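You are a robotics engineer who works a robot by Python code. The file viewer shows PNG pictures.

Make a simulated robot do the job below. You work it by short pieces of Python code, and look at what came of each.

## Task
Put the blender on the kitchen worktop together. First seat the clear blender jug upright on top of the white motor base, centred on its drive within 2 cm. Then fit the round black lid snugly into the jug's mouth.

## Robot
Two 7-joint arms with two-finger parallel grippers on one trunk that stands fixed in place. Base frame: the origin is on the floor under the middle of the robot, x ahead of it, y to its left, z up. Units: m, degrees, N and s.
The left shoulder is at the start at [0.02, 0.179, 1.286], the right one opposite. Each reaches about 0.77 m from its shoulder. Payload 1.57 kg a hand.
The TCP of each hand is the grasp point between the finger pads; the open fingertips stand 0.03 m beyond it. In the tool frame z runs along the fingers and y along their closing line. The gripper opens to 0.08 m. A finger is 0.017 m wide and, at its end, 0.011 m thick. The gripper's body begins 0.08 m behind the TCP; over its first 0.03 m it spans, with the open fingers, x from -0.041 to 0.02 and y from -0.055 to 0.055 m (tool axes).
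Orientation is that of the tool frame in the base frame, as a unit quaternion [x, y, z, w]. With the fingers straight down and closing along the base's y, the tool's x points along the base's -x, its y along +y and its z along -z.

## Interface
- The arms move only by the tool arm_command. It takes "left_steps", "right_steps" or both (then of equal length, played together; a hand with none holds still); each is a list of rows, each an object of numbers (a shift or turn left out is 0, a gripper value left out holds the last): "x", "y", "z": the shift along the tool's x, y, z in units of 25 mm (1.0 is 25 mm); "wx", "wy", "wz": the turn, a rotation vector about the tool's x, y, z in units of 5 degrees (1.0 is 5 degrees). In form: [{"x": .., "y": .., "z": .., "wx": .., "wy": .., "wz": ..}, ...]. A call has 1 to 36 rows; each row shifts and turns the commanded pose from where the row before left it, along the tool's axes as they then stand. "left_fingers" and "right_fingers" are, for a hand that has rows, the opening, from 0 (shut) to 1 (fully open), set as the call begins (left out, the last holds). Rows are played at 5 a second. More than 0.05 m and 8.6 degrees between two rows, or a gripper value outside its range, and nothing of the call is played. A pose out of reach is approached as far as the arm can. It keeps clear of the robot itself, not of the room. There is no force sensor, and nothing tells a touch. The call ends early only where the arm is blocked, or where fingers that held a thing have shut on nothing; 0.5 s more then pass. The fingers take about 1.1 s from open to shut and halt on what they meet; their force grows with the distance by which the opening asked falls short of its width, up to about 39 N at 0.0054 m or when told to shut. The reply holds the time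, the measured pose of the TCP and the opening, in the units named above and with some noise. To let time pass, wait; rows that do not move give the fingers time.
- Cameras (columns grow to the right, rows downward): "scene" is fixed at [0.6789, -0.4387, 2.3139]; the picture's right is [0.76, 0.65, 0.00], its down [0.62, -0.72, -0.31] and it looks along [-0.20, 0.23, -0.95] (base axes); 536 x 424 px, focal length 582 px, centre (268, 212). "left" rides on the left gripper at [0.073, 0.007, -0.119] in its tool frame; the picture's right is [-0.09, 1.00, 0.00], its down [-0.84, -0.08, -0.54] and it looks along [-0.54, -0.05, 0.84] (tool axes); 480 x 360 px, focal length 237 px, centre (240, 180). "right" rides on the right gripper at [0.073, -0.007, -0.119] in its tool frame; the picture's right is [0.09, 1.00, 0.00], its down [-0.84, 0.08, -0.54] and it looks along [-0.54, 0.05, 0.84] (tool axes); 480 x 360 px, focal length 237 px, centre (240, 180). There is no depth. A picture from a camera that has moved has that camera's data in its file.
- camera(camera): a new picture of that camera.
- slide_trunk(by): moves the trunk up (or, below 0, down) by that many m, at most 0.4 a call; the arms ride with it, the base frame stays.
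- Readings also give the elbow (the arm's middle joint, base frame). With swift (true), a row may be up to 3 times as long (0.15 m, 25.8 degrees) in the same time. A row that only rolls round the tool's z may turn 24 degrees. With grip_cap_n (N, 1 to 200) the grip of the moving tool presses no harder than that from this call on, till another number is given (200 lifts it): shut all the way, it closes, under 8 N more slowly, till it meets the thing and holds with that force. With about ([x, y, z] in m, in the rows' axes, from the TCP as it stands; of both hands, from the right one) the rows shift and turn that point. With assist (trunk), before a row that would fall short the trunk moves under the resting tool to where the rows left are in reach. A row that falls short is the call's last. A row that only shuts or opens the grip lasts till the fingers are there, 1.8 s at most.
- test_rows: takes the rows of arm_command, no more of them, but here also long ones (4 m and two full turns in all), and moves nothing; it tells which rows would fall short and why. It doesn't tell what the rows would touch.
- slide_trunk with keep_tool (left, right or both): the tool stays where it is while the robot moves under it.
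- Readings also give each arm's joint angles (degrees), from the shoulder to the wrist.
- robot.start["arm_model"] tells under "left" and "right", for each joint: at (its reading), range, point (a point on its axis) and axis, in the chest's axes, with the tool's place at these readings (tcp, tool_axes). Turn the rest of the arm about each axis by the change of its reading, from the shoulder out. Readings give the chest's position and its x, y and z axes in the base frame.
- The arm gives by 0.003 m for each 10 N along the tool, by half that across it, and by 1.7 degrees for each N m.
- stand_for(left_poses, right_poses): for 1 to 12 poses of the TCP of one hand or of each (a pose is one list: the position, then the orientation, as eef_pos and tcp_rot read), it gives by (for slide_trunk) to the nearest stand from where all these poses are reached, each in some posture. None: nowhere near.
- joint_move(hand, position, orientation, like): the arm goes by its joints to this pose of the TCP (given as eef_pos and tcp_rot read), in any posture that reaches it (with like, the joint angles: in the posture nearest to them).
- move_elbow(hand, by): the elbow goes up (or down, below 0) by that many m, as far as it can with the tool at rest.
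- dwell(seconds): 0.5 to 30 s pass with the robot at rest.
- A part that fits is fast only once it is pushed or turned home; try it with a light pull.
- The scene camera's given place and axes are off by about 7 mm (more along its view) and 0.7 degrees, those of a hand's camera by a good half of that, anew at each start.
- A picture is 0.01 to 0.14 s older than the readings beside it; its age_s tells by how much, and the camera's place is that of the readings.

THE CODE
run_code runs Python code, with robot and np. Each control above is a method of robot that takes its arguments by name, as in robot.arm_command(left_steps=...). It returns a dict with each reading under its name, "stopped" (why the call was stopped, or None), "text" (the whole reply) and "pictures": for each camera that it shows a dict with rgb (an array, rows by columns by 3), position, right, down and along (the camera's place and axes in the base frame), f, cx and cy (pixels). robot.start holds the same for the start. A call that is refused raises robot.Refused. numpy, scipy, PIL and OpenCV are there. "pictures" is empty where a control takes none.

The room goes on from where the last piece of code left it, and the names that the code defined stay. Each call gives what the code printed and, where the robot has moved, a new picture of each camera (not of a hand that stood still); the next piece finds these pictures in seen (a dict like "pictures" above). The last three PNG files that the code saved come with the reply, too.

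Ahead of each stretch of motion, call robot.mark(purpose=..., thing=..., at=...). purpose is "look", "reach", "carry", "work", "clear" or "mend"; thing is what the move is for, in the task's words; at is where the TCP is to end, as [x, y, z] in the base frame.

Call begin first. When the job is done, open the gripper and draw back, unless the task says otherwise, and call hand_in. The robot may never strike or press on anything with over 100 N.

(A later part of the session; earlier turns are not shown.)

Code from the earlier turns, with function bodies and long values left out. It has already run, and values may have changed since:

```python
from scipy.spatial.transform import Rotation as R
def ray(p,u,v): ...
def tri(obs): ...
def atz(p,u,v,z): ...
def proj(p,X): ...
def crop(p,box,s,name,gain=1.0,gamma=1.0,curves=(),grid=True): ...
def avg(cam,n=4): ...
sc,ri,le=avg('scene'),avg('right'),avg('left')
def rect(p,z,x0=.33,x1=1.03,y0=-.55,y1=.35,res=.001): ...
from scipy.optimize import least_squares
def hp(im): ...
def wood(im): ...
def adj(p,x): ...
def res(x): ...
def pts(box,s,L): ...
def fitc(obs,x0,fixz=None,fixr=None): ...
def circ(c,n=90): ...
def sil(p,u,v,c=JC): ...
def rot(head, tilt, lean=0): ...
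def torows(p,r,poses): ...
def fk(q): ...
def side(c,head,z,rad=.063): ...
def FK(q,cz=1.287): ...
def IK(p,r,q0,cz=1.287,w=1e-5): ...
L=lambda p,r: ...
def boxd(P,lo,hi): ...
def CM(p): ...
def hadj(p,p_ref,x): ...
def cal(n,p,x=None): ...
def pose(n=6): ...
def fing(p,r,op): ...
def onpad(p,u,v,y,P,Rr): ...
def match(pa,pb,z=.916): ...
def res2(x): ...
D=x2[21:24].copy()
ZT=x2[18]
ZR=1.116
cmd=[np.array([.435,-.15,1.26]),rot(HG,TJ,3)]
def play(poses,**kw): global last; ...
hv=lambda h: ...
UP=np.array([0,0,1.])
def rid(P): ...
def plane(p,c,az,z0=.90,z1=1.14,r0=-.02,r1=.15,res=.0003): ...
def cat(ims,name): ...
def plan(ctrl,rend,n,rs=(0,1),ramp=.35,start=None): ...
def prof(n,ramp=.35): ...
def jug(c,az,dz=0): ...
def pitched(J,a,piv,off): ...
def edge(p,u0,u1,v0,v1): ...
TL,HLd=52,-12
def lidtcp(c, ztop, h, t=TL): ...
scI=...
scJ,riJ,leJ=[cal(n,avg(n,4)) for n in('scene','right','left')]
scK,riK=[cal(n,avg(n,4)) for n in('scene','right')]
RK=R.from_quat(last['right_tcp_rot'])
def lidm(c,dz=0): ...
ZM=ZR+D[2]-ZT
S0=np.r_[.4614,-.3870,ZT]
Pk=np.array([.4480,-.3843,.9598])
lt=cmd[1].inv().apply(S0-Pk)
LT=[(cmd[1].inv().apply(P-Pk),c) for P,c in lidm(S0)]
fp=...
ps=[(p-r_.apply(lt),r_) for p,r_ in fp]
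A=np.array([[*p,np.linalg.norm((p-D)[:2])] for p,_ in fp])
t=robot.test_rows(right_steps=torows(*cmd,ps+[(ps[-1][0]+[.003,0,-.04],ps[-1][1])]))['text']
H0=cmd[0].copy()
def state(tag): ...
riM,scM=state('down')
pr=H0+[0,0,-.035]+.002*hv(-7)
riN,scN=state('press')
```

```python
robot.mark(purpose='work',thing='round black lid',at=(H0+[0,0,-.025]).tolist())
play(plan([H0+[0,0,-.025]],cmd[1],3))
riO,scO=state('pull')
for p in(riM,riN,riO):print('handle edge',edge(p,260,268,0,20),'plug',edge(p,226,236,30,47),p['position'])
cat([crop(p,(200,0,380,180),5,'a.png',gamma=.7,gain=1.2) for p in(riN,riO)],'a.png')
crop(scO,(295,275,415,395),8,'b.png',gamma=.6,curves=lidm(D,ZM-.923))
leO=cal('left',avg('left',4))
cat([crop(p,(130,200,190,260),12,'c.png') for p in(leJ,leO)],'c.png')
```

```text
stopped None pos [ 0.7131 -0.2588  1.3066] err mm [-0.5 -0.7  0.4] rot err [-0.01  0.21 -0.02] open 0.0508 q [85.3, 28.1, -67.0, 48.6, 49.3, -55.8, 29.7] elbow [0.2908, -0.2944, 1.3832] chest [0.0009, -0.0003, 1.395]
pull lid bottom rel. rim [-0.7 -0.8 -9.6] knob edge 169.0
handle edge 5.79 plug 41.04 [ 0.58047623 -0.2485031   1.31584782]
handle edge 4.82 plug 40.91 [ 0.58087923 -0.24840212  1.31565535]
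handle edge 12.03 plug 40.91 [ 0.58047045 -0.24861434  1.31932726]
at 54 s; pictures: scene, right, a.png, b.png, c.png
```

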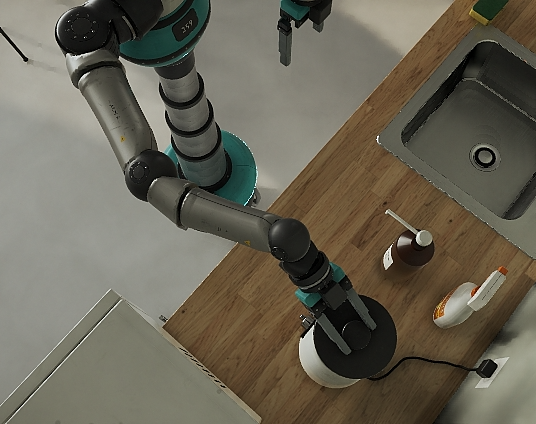

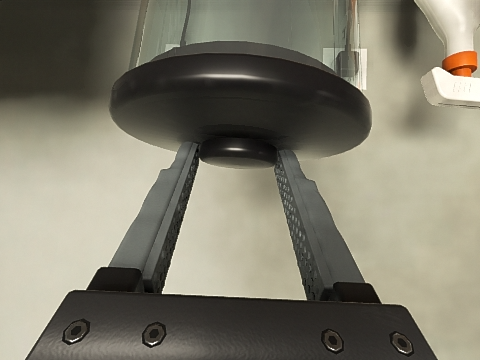

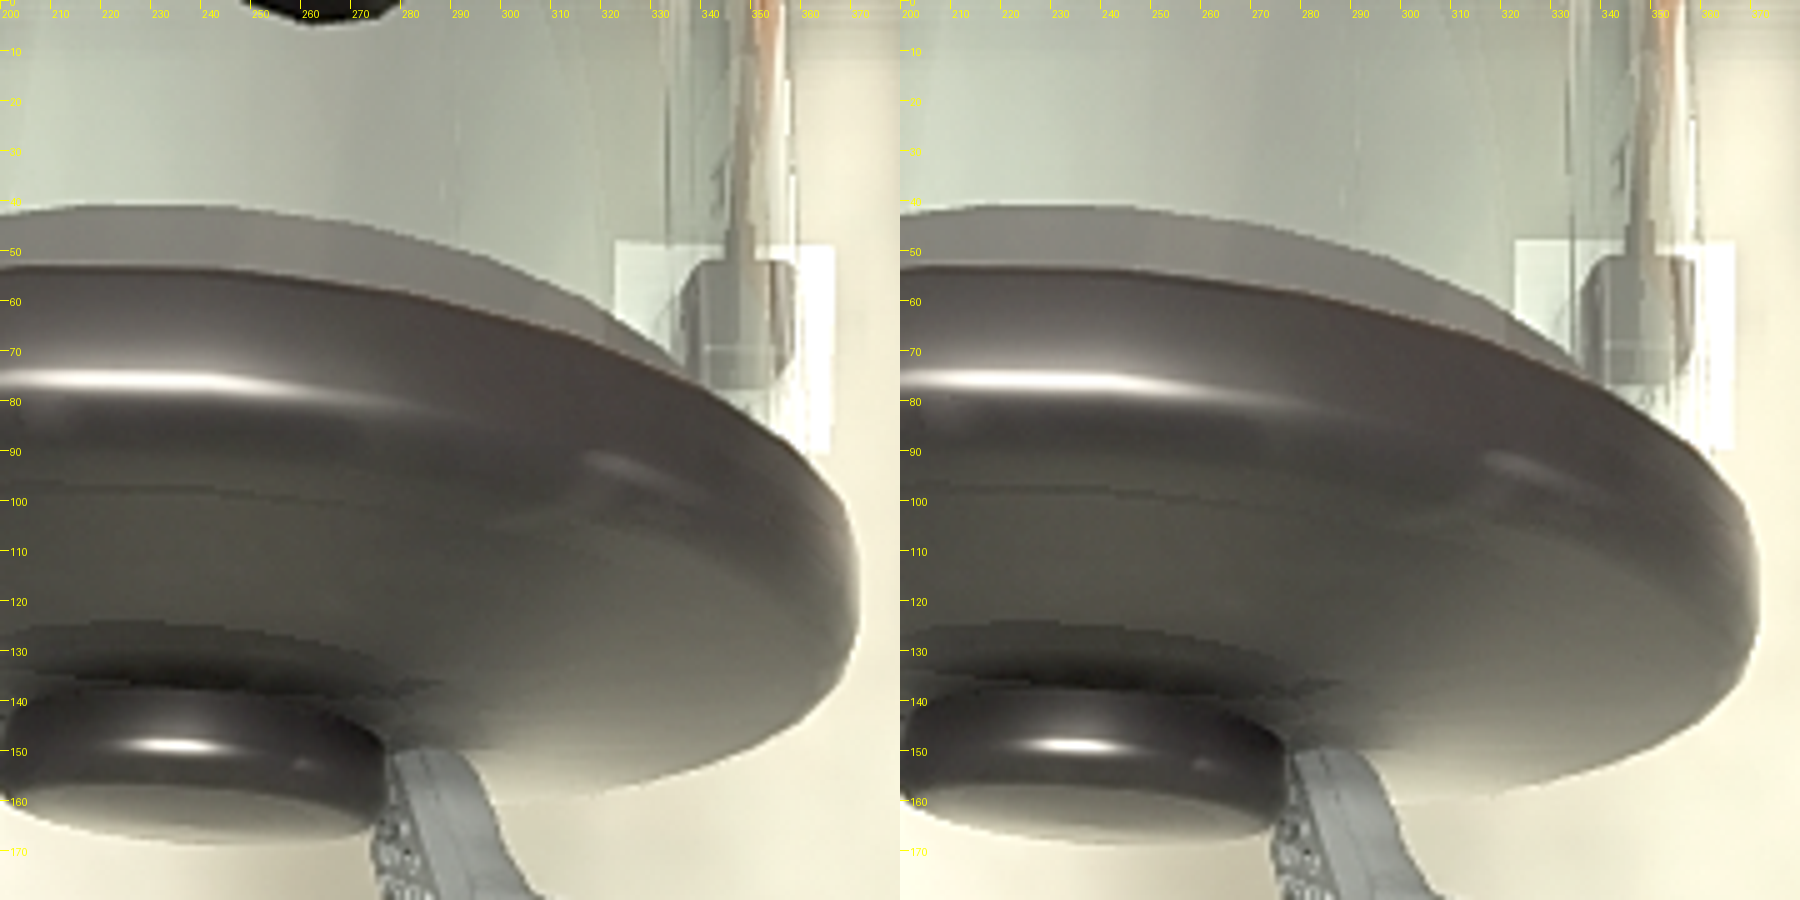

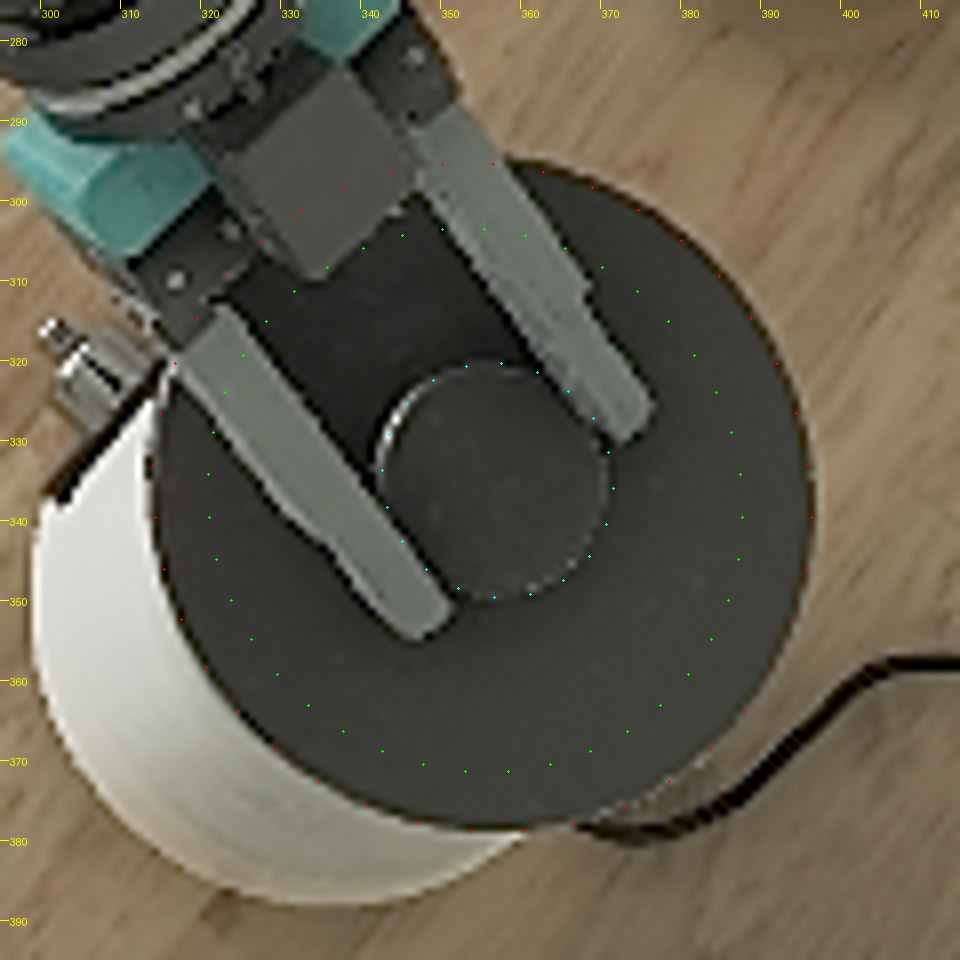

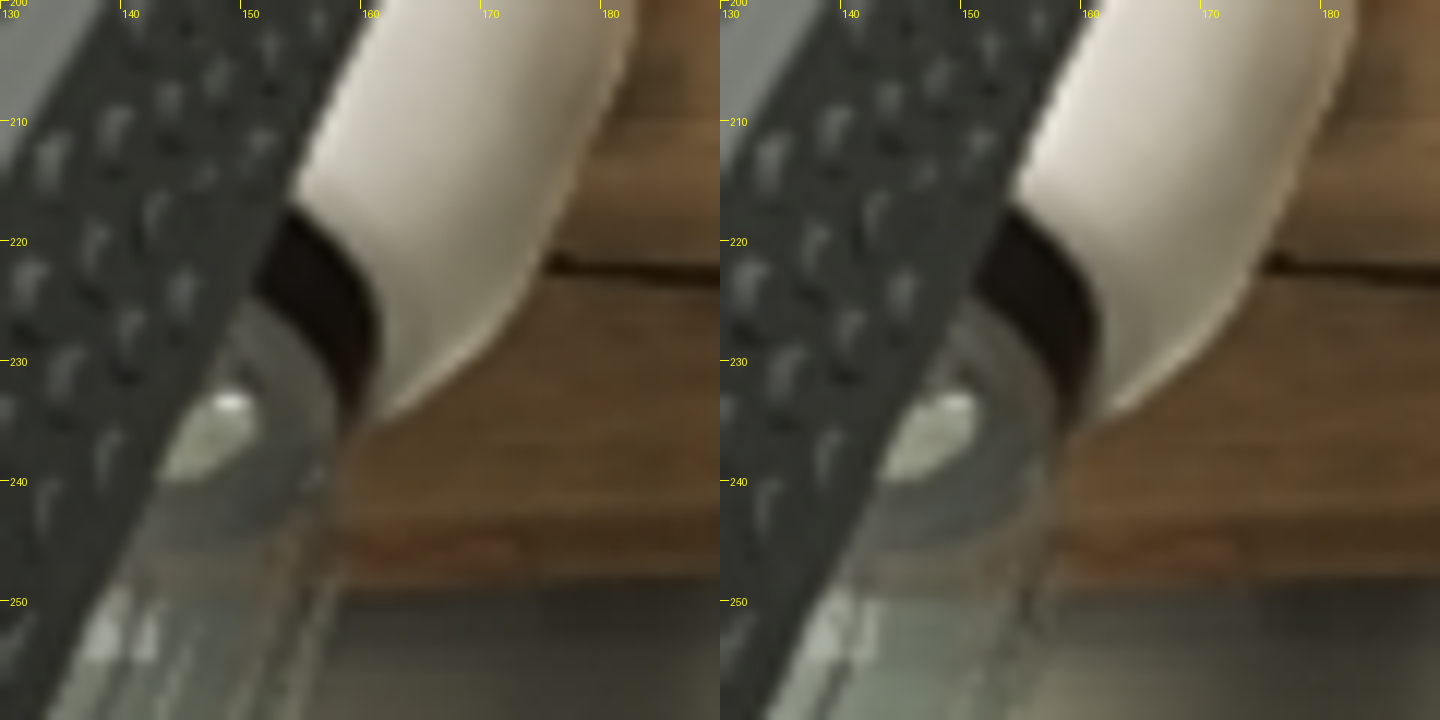

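```python
from scipy.ndimage import map_coordinates as mc
def autocirc(p,c,z,r,angs,w=.005,sign=0):
    g=p['rgb'].astype(float);out=[]
    rr=np.linspace(r-w,r+w,41)
    for a in angs:
        pr=0
        for da in(-1.5,0,1.5):
            uv=proj(p,np.r_[c[:2],z]+rr[:,None]*hv(a+da))-.5
            pr=pr+np.stack([mc(g[...,k],[uv[:,1],uv[:,0]],order=3) for k in range(3)],-1)
        d=np.gradient(pr.sum(1)) if sign else np.gradient(pr[:,0]-pr[:,2])
        out.append(np.array(c[:2])+rr[d.argmax()]*hv(a)[:2])
    out=np.array(out);o=least_squares(lambda x:np.linalg.norm(out-x[:2],axis=1)-x[2],[*c[:2],r],loss='soft_l1',f_scale=.0005)
    return ((o.x[:2]-D[:2])*1000).round(1),o.x[2].round(4),np.std(o.fun).round(4)
print('lid pressed',autocirc(scN,D,ZM+.005,.073,range(-130,115,4),sign=1))
print('lid pulled',autocirc(scO,D,ZM+.0084,.073,range(-130,115,4),sign=1))
print('jug rim',fitc([(scI,pts((285,280),8,[(570,144),(470,160),(400,195),(335,250),(680,165),(780,230),(845,320),(874,440),(855,570),(810,660),(740,725)]))],[*D[:2],ZM,.068],fixz=ZM),D)
print('jug hub',((atz(scI,343.7,344.8,D[2]+.03)-D)*1000).round(1))
for p in(riN,):
    print('jug sil',[sil(p,*q,c=D[:2]) for q in[(129.2,67),(138,5),(358.8,80),(357.5,5)]])
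    print('lid sil',[sil(p,*q,c=D[:2]) for q in[(109.5,105),(372,122)]])
    print('plug',[np.linalg.norm(atz(p,*q,ZM-.013)[:2]-D[:2]).round(4) for q in[(230,41),(160,54),(320,62)]])
print('lid axis',(R.from_quat(last['right_tcp_rot'])*RK.inv()).apply(UP))
cat([crop(p,(100,20,250,100),6,'a.png',gamma=.8,gain=1.3) for p in(riN,riO)],'a.png')
```

```text
lid pressed (array([-1.9, -0.7]), np.float64(0.0737), np.float64(0.0008))
lid pulled (array([-1.8, -1. ]), np.float64(0.0736), np.float64(0.0007))
jug rim (array([ 0.7287, -0.2573,  1.2663,  0.0674]), 0.0007) [ 0.72722856 -0.25957502  1.06016902]
jug hub [ 0.4 -0.1 30. ]
jug sil [(0.0668, 1.25), (0.0662, 1.215), (0.0666, 1.248), (0.0652, 1.204)]
lid sil [(0.0733, 1.273), (0.0728, 1.272)]
plug [np.float64(0.0605), np.float64(0.0613), np.float64(0.0603)]
lid axis [ 3.51417703e-03 -1.79162734e-04  9.99993809e-01]
at 54 s; pictures: a.png
```

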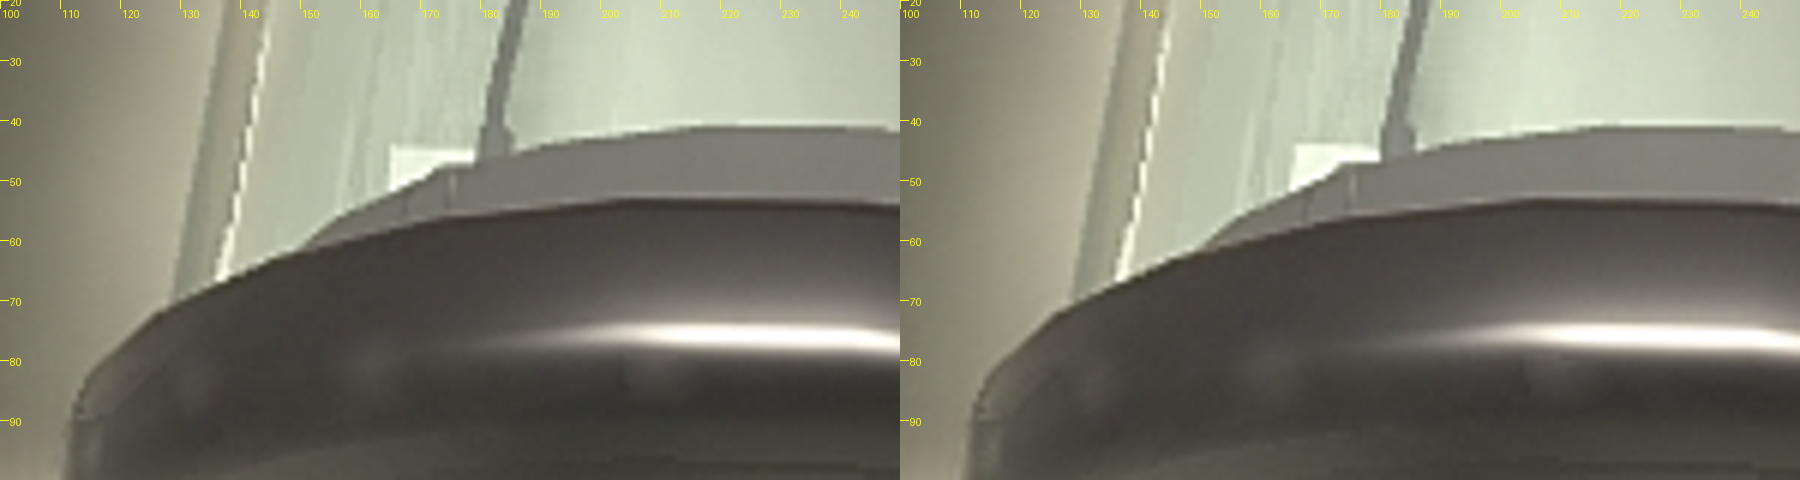

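```python
H1=H0+[.0022,.0002,0]
robot.mark(purpose='work',thing='round black lid',at=(H1+[0,0,-.028]).tolist())
a=plan([H1+[0,0,-.009]],cmd[1],4)
b=plan([H1+[0,0,-.028]],cmd[1],5,start=a[-1])
pr=H1+[0,0,-.039]+.0036*hv(-7)
c=plan([pr],cmd[1],4,start=b[-1])
play(a+b+c+[c[-1]]*3)
riP,scP=state('press')
print('handle edge',edge(riP,260,268,0,20),'plug',edge(riP,226,236,30,47),riP['position'])
print('lid pressed',autocirc(scP,D,ZM+.005,.073,range(-130,115,4),sign=1))
cat([crop(p,(200,0,380,180),5,'a.png',gamma=.7,gain=1.2) for p in(riN,riP)],'a.png')
```

```text
stopped None pos [ 0.7163 -0.2566  1.3029] err mm [-3.1  1.7 10.7] rot err [-0.04 -0.31 -0.02] open 0.0508 q [84.8, 26.9, -66.2, 46.3, 48.6, -54.3, 28.7] elbow [0.29, -0.288, 1.3812] chest [-0.0035, -0.0004, 1.3953]
press lid bottom rel. rim [  2.9   1.4 -13.2] knob edge 169.05
handle edge 12.17 plug 41.74 [ 0.58438976 -0.24791435  1.31568529]
lid pressed (array([ 1.3, -0.2]), np.float64(0.0737), np.float64(0.0005))
at 57 s; pictures: scene, right, a.png
```

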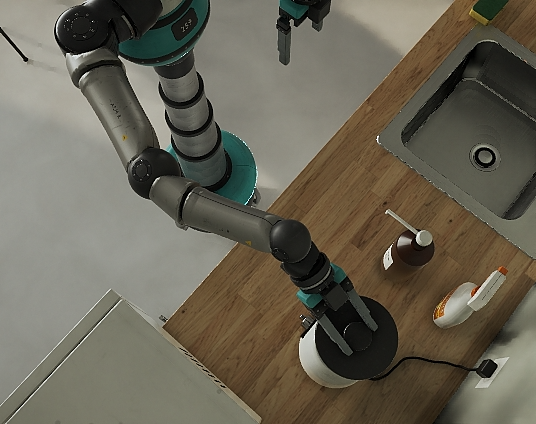

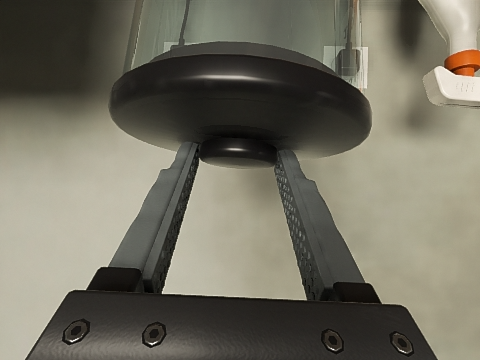

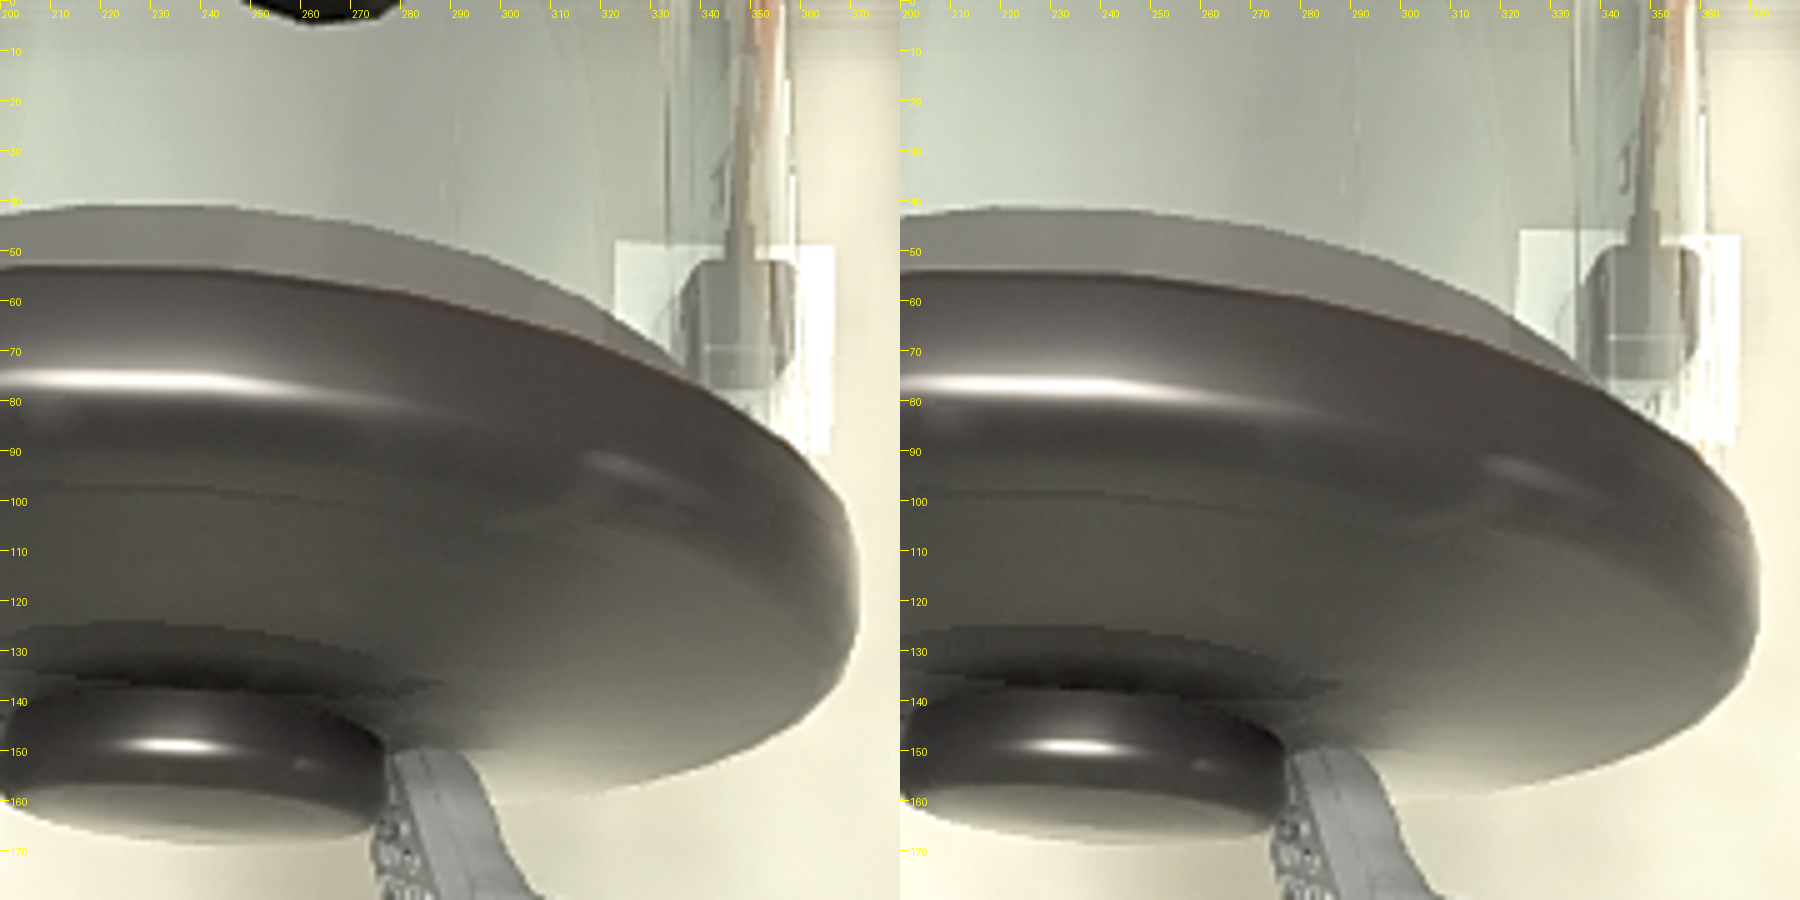

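```python
robot.mark(purpose='work',thing='round black lid',at=(H1+[0,0,-.0263]).tolist())
play(plan([H1+[0,0,-.0263]],cmd[1],4))
riQ,scQ=state('pull');print(riQ['position'])
leQ=cal('left',avg('left',4))
cat([crop(p,(325,10,370,80),9,'a.png') for p in(riN,riO,riP,riQ)],'a.png')
cat([crop(p,(130,200,190,260),12,'c.png') for p in(leO,leQ)],'c.png')
print('lid',autocirc(scQ,D,ZM+.007,.073,range(-130,115,4),sign=1))
```

```text
stopped None pos [ 0.7141 -0.257   1.3041] err mm [-1.7  0.9 -0.8] rot err [-0.01  0.21 -0.02] open 0.0508 q [85.0, 27.5, -66.0, 47.8, 48.7, -55.8, 29.1] elbow [0.2894, -0.291, 1.3817] chest [0.0003, -0.0008, 1.3944]
pull lid bottom rel. rim [  0.3   1.  -12.1] knob edge 169.03
[ 0.58146675 -0.24740735  1.317019  ]
lid (array([-0.6,  0.1]), np.float64(0.0736), np.float64(0.0007))
at 58 s; pictures: scene, a.png, c.png
```

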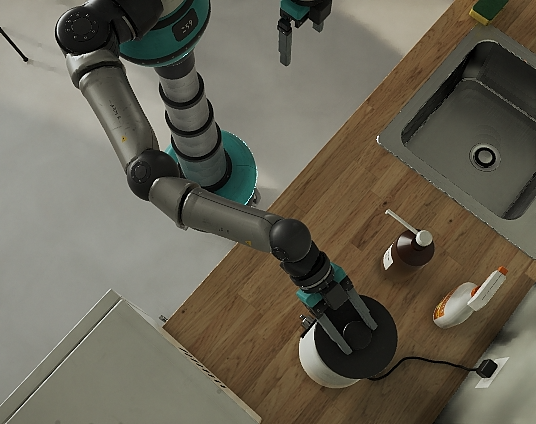

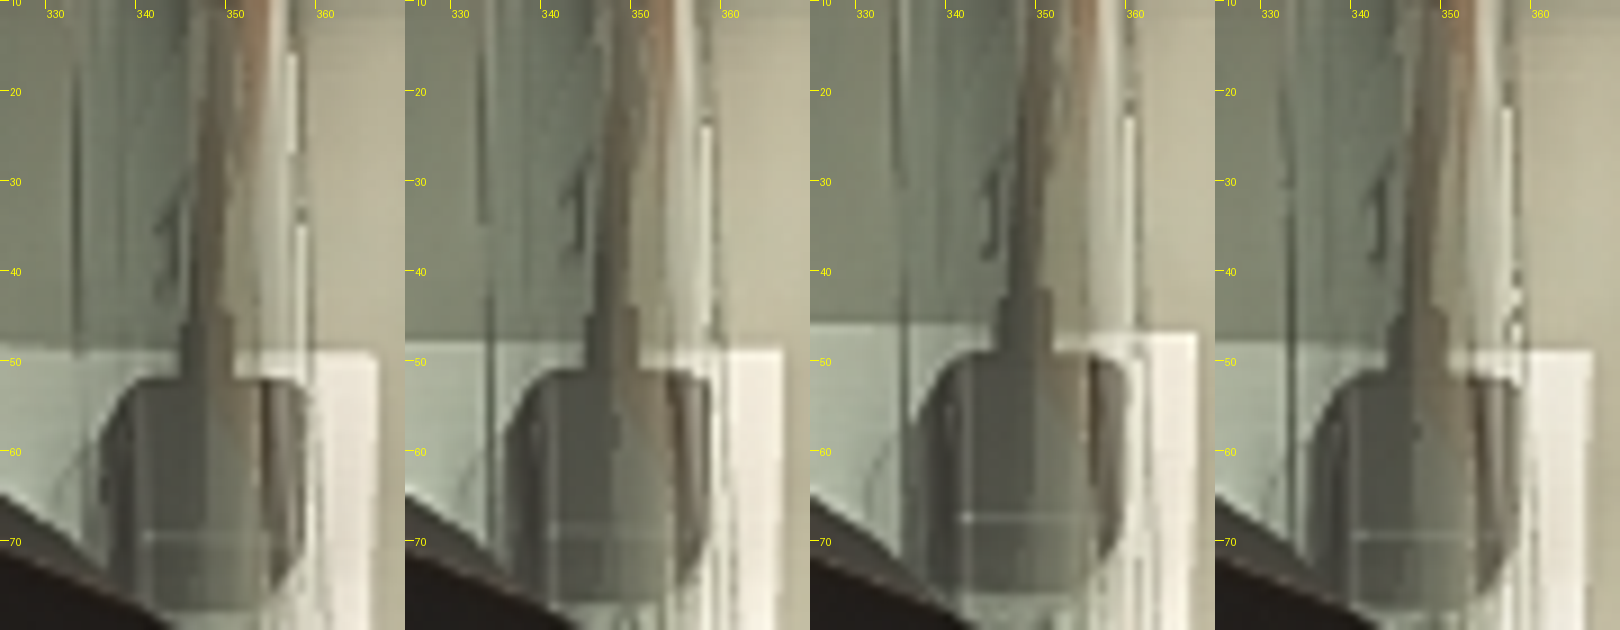

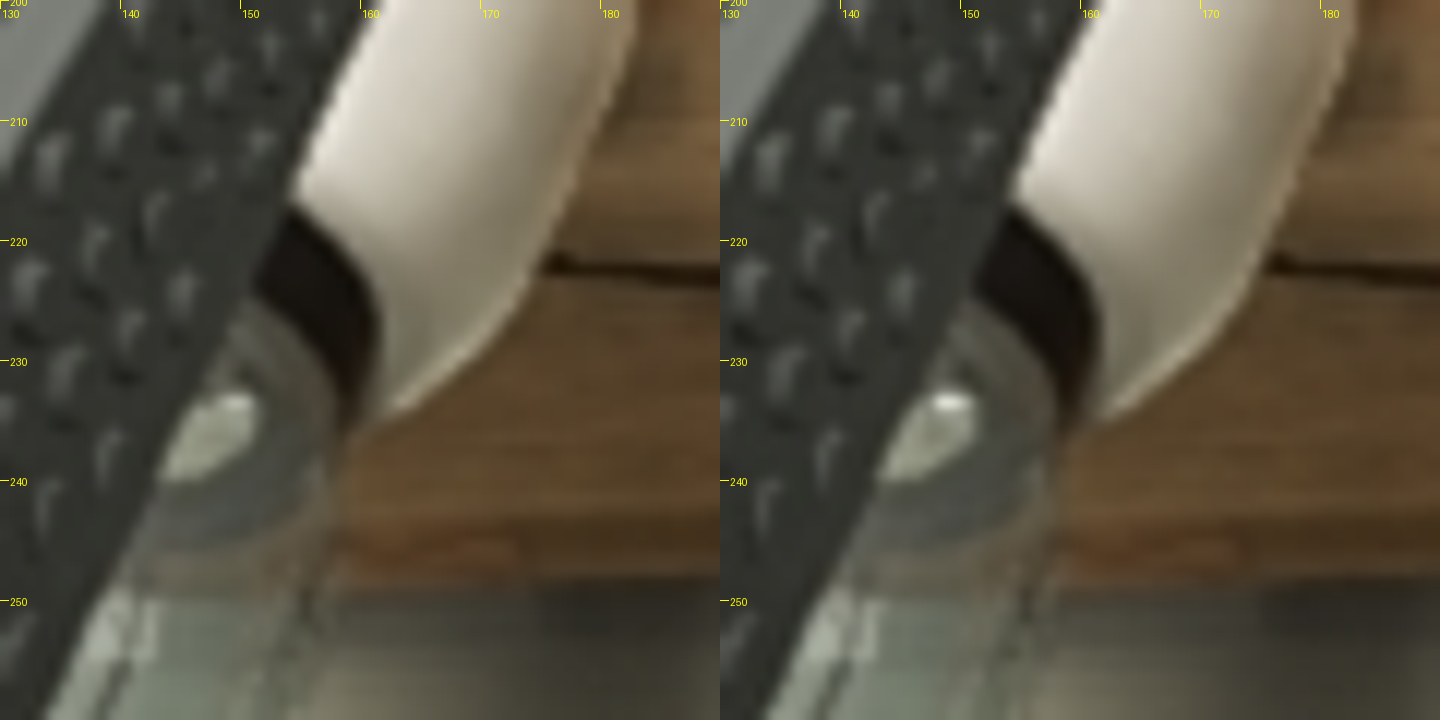

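```python
o_,d_=ray(riN,343.8,37);ts=np.linspace(.05,.3,2000);X=o_+ts[:,None]*d_;rr=np.linalg.norm(X[:,:2]-D[:2],axis=1)-(.0675-.04*(ZM-X[:,2]))
for i in np.where(np.diff(np.sign(rr)))[0]:print(X[i].round(3),[proj(p,X[i]).round(1) for p in(riN,riO,riP,riQ)])
for n_,p in zip('NOPQ',(riN,riO,riP,riQ)):
    g=p['rgb'][50:62,118:134].astype(float).mean((0,2));print(n_,'left sil',119+np.argmin(np.diff(g)),'plug',edge(p,226,236,30,47),'flange',edge(p,220,230,48,60))
cat([crop(p,(105,30,150,110),9,'a.png') for p in(riN,riO,riP,riQ)],'a.png')
cat([crop(p,(240,0,285,30),9,'b.png') for p in(riN,riO,riP,riQ)],'b.png')
```

```text
[ 0.678 -0.214  1.242] [array([343.8,  37. ]), array([344.2,  31.1]), array([346.7,  29.3]), array([341.7,  34.8])]
[ 0.734 -0.195  1.2  ] [array([343.8,  37. ]), array([344.1,  33.7]), array([346. ,  31.5]), array([342.4,  36.3])]
N left sil 131 plug 40.91 flange 53.1
O left sil 131 plug 40.91 flange 53.19
P left sil 126 plug 41.74 flange 54.08
Q left sil 128 plug 41.76 flange 54.1
at 58 s; pictures: a.png, b.png
```

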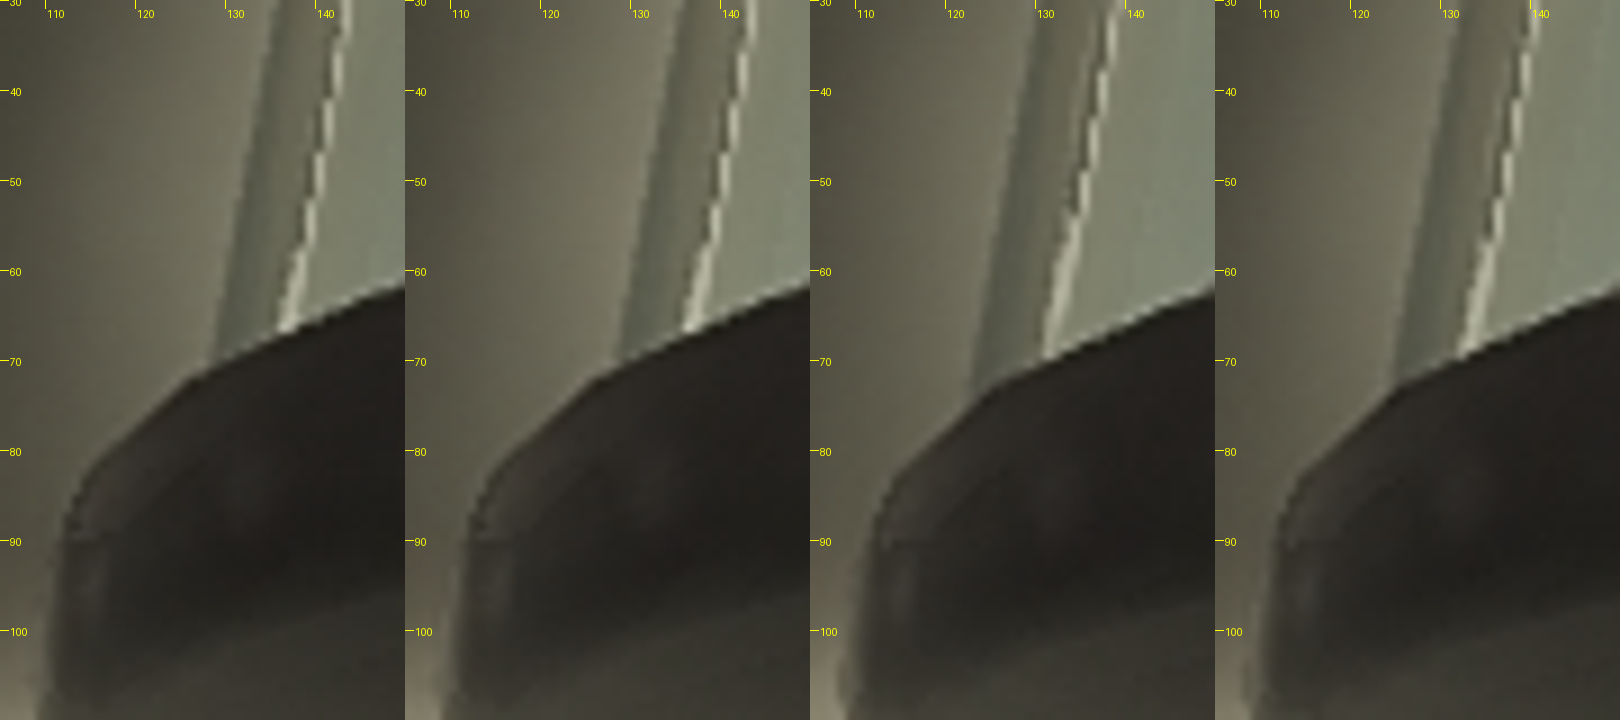

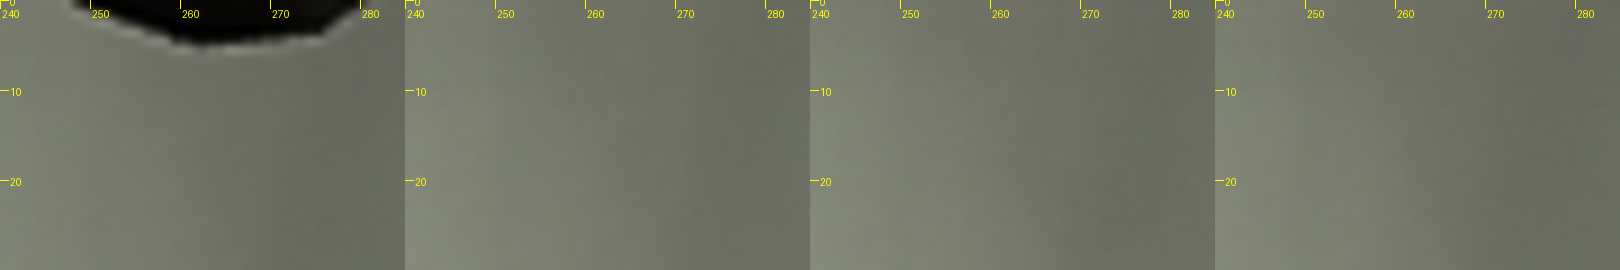

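```python
H2=H1+[0,-.0005,0]
robot.mark(purpose='work',thing='round black lid',at=(H2+[0,0,-.028]).tolist())
a=plan([H2+[0,0,-.010]],cmd[1],3)
b=plan([H2+[0,0,-.028]],cmd[1],4,start=a[-1])
c=plan([H2+[0,0,-.037]+.0027*hv(-7)],cmd[1],3,start=b[-1])
d=plan([H2+[0,0,-.029]+.0005*hv(-7)],cmd[1],2,start=c[-1])
play(a+b+c+[c[-1]]*3+d)
riR,scR=state('rest')
robot.mark(purpose='clear',thing='round black lid',at=cmd[0].tolist())
play([tuple(cmd)],right_fingers=1)
riS,scS=state('open')
for p in(scR,scS):print('lid',autocirc(p,D,ZM+.005,.073,range(-120,105,4),sign=1))
for p in(riR,riS):print('plug',edge(p,226,236,30,47),'flange',edge(p,220,230,48,60))
```

```text
stopped None pos [ 0.7161 -0.2573  1.302 ] err mm [-0.2  1.1 -0.2] rot err [-0.09 -0.3   0.08] open 0.0508 q [84.6, 27.0, -65.2, 46.9, 48.1, -55.2, 28.5] elbow [0.2923, -0.2893, 1.3825] chest [0.0, -0.0007, 1.3944]
rest lid bottom rel. rim [  2.7   0.7 -14.1] knob edge 169.05
stopped None pos [ 0.7162 -0.2574  1.302 ] err mm [-0.1  1.  -0.2] rot err [-0.02 -0.05 -0.02] open 0.0799 q [84.6, 27.0, -65.2, 47.0, 48.1, -55.3, 28.5] elbow [0.2923, -0.2893, 1.3825] chest [0.0002, -0.0008, 1.3944]
open lid bottom rel. rim [  2.6   0.6 -14.2] knob edge 169.11
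lid (array([ 1.4, -0.3]), np.float64(0.0737), np.float64(0.0005))
lid (array([ 1.6, -0.1]), np.float64(0.0737), np.float64(0.0005))
plug 41.96 flange 54.32
plug 40.03 flange 52.18
at 63 s; pictures: scene, right
```

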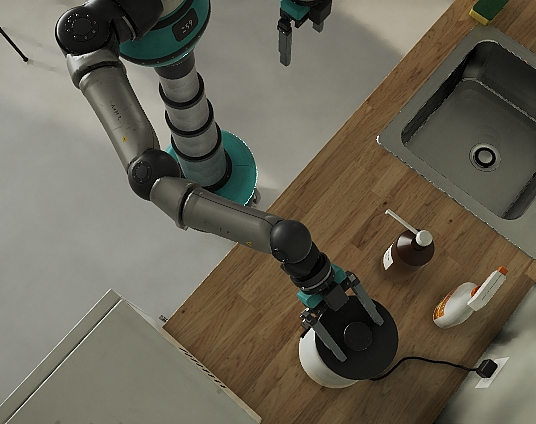

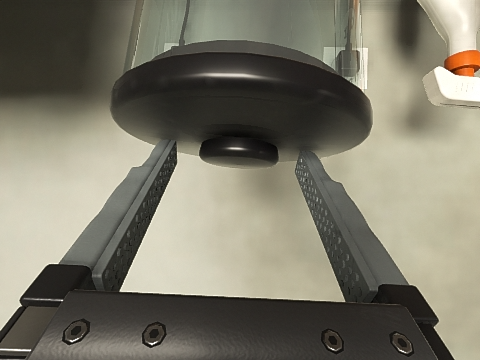

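```python
E=cmd[0]-.19*hv(-7)+.025*UP
robot.mark(purpose='clear',thing='round black lid',at=E.tolist())
play(plan([cmd[0]-.035*hv(-7)+.035*UP,E],rot(-7,45),9,rs=(.3,1)))
scZ,riZ,leZ=[cal(n,avg(n,4)) for n in('scene','right','left')]
print('lid vs drive mm',autocirc(scZ,D,ZM+.005,.073,range(-150,150,4),sign=1))
crop(riZ,(150,0,330,160),7,'a.png',grid=False).rotate(180).save('a.png')
cat([crop(p,(150,0,536,424),2,'b.png',grid=False) for p in(sc,scZ)],'b.png')
```

```text
stopped None pos [ 0.5266 -0.2365  1.3276] err mm [-1.2 -1.2  0.4] rot err [-0.26 -0.1  -0.18] open 0.0799 q [82.7, 55.2, -64.8, 109.6, 54.0, -85.1, 55.8] elbow [0.2074, -0.4072, 1.3836] chest [-0.0012, -0.0011, 1.3952]
lid vs drive mm (array([ 1.8, -0.2]), np.float64(0.0736), np.float64(0.0005))
at 65 s; pictures: scene, right, a.png, b.png
```

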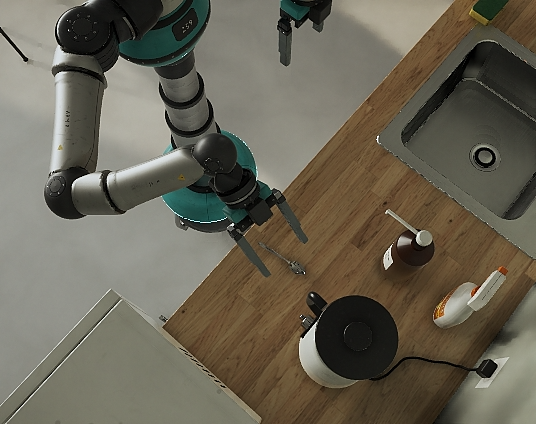

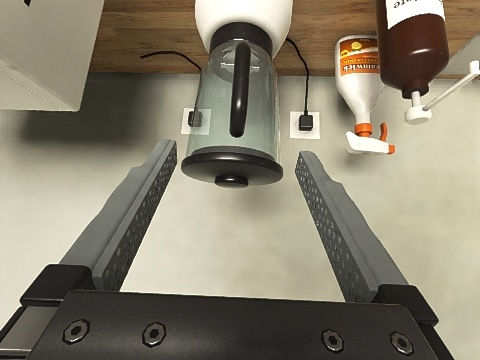

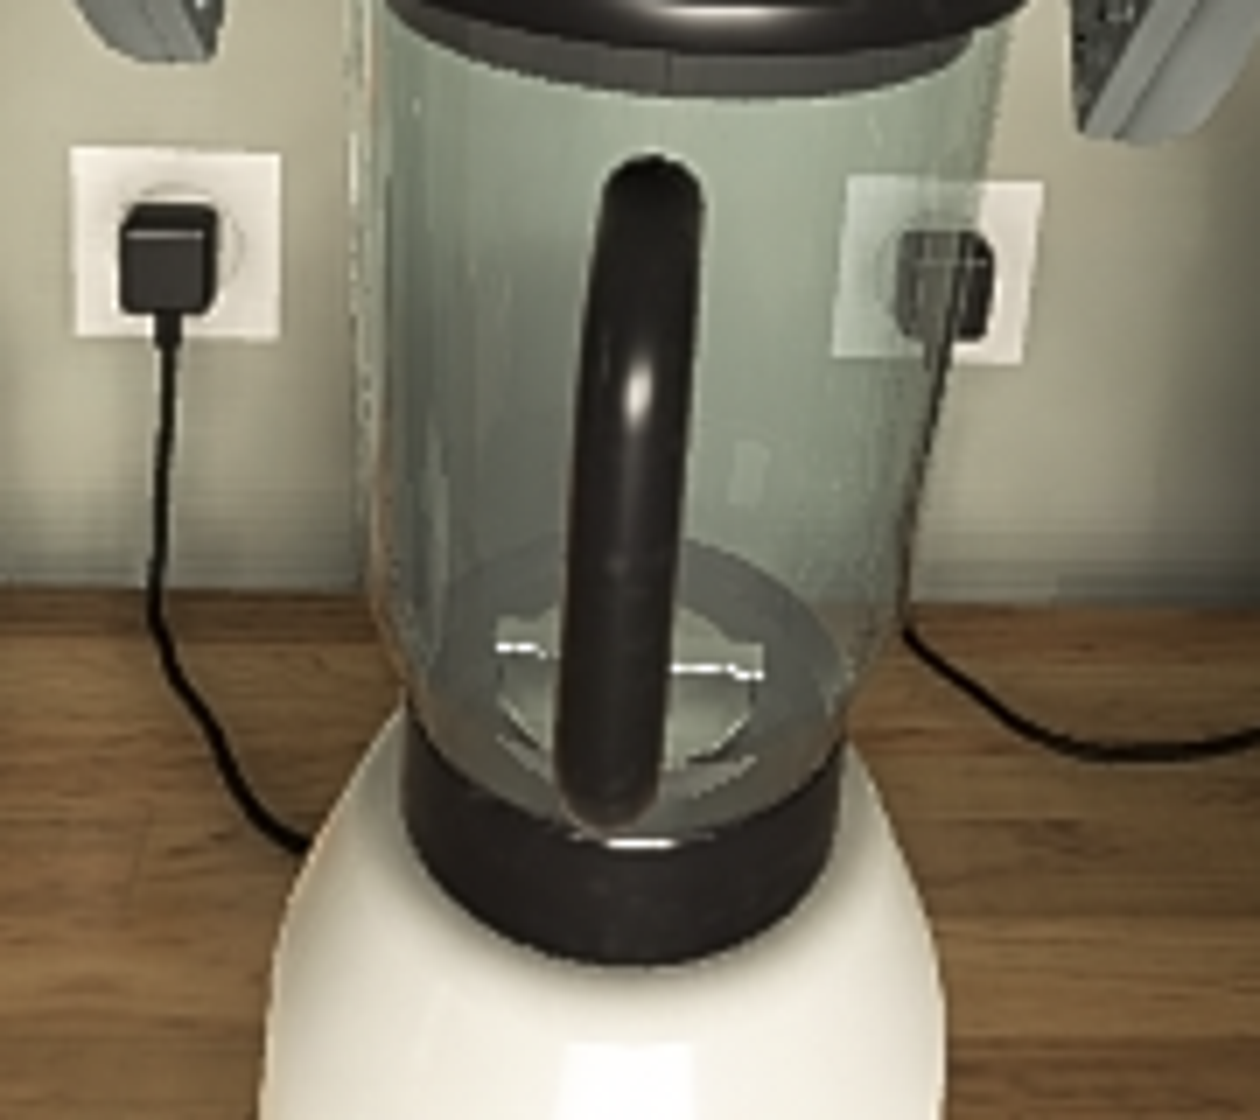

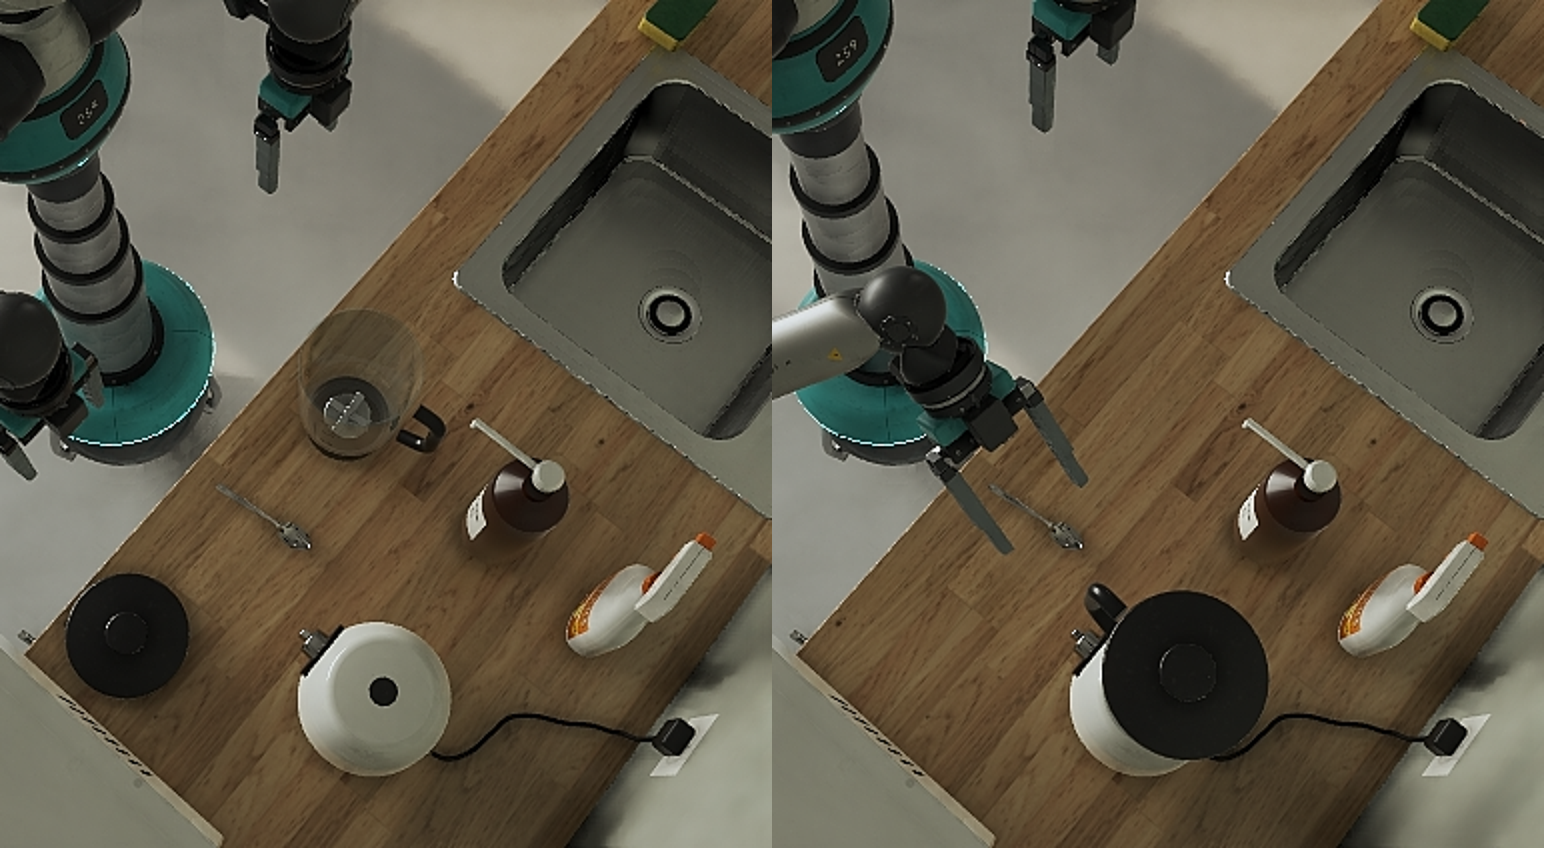

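```python
crop(riZ,(170,125,295,200),10,'a.png',gamma=.7,grid=False).rotate(180).save('a.png')
```

```text
at 65 s; pictures: a.png
```

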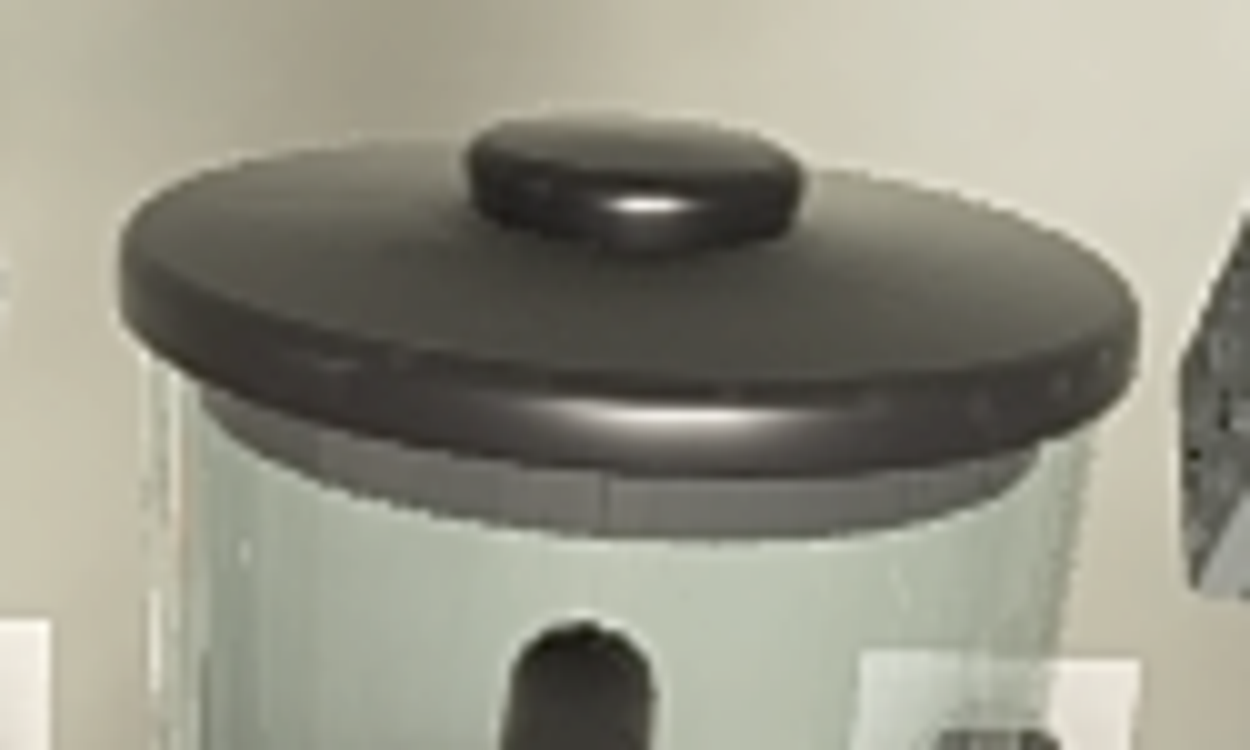

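Request:
hand_in()

```text
Handed in.
```

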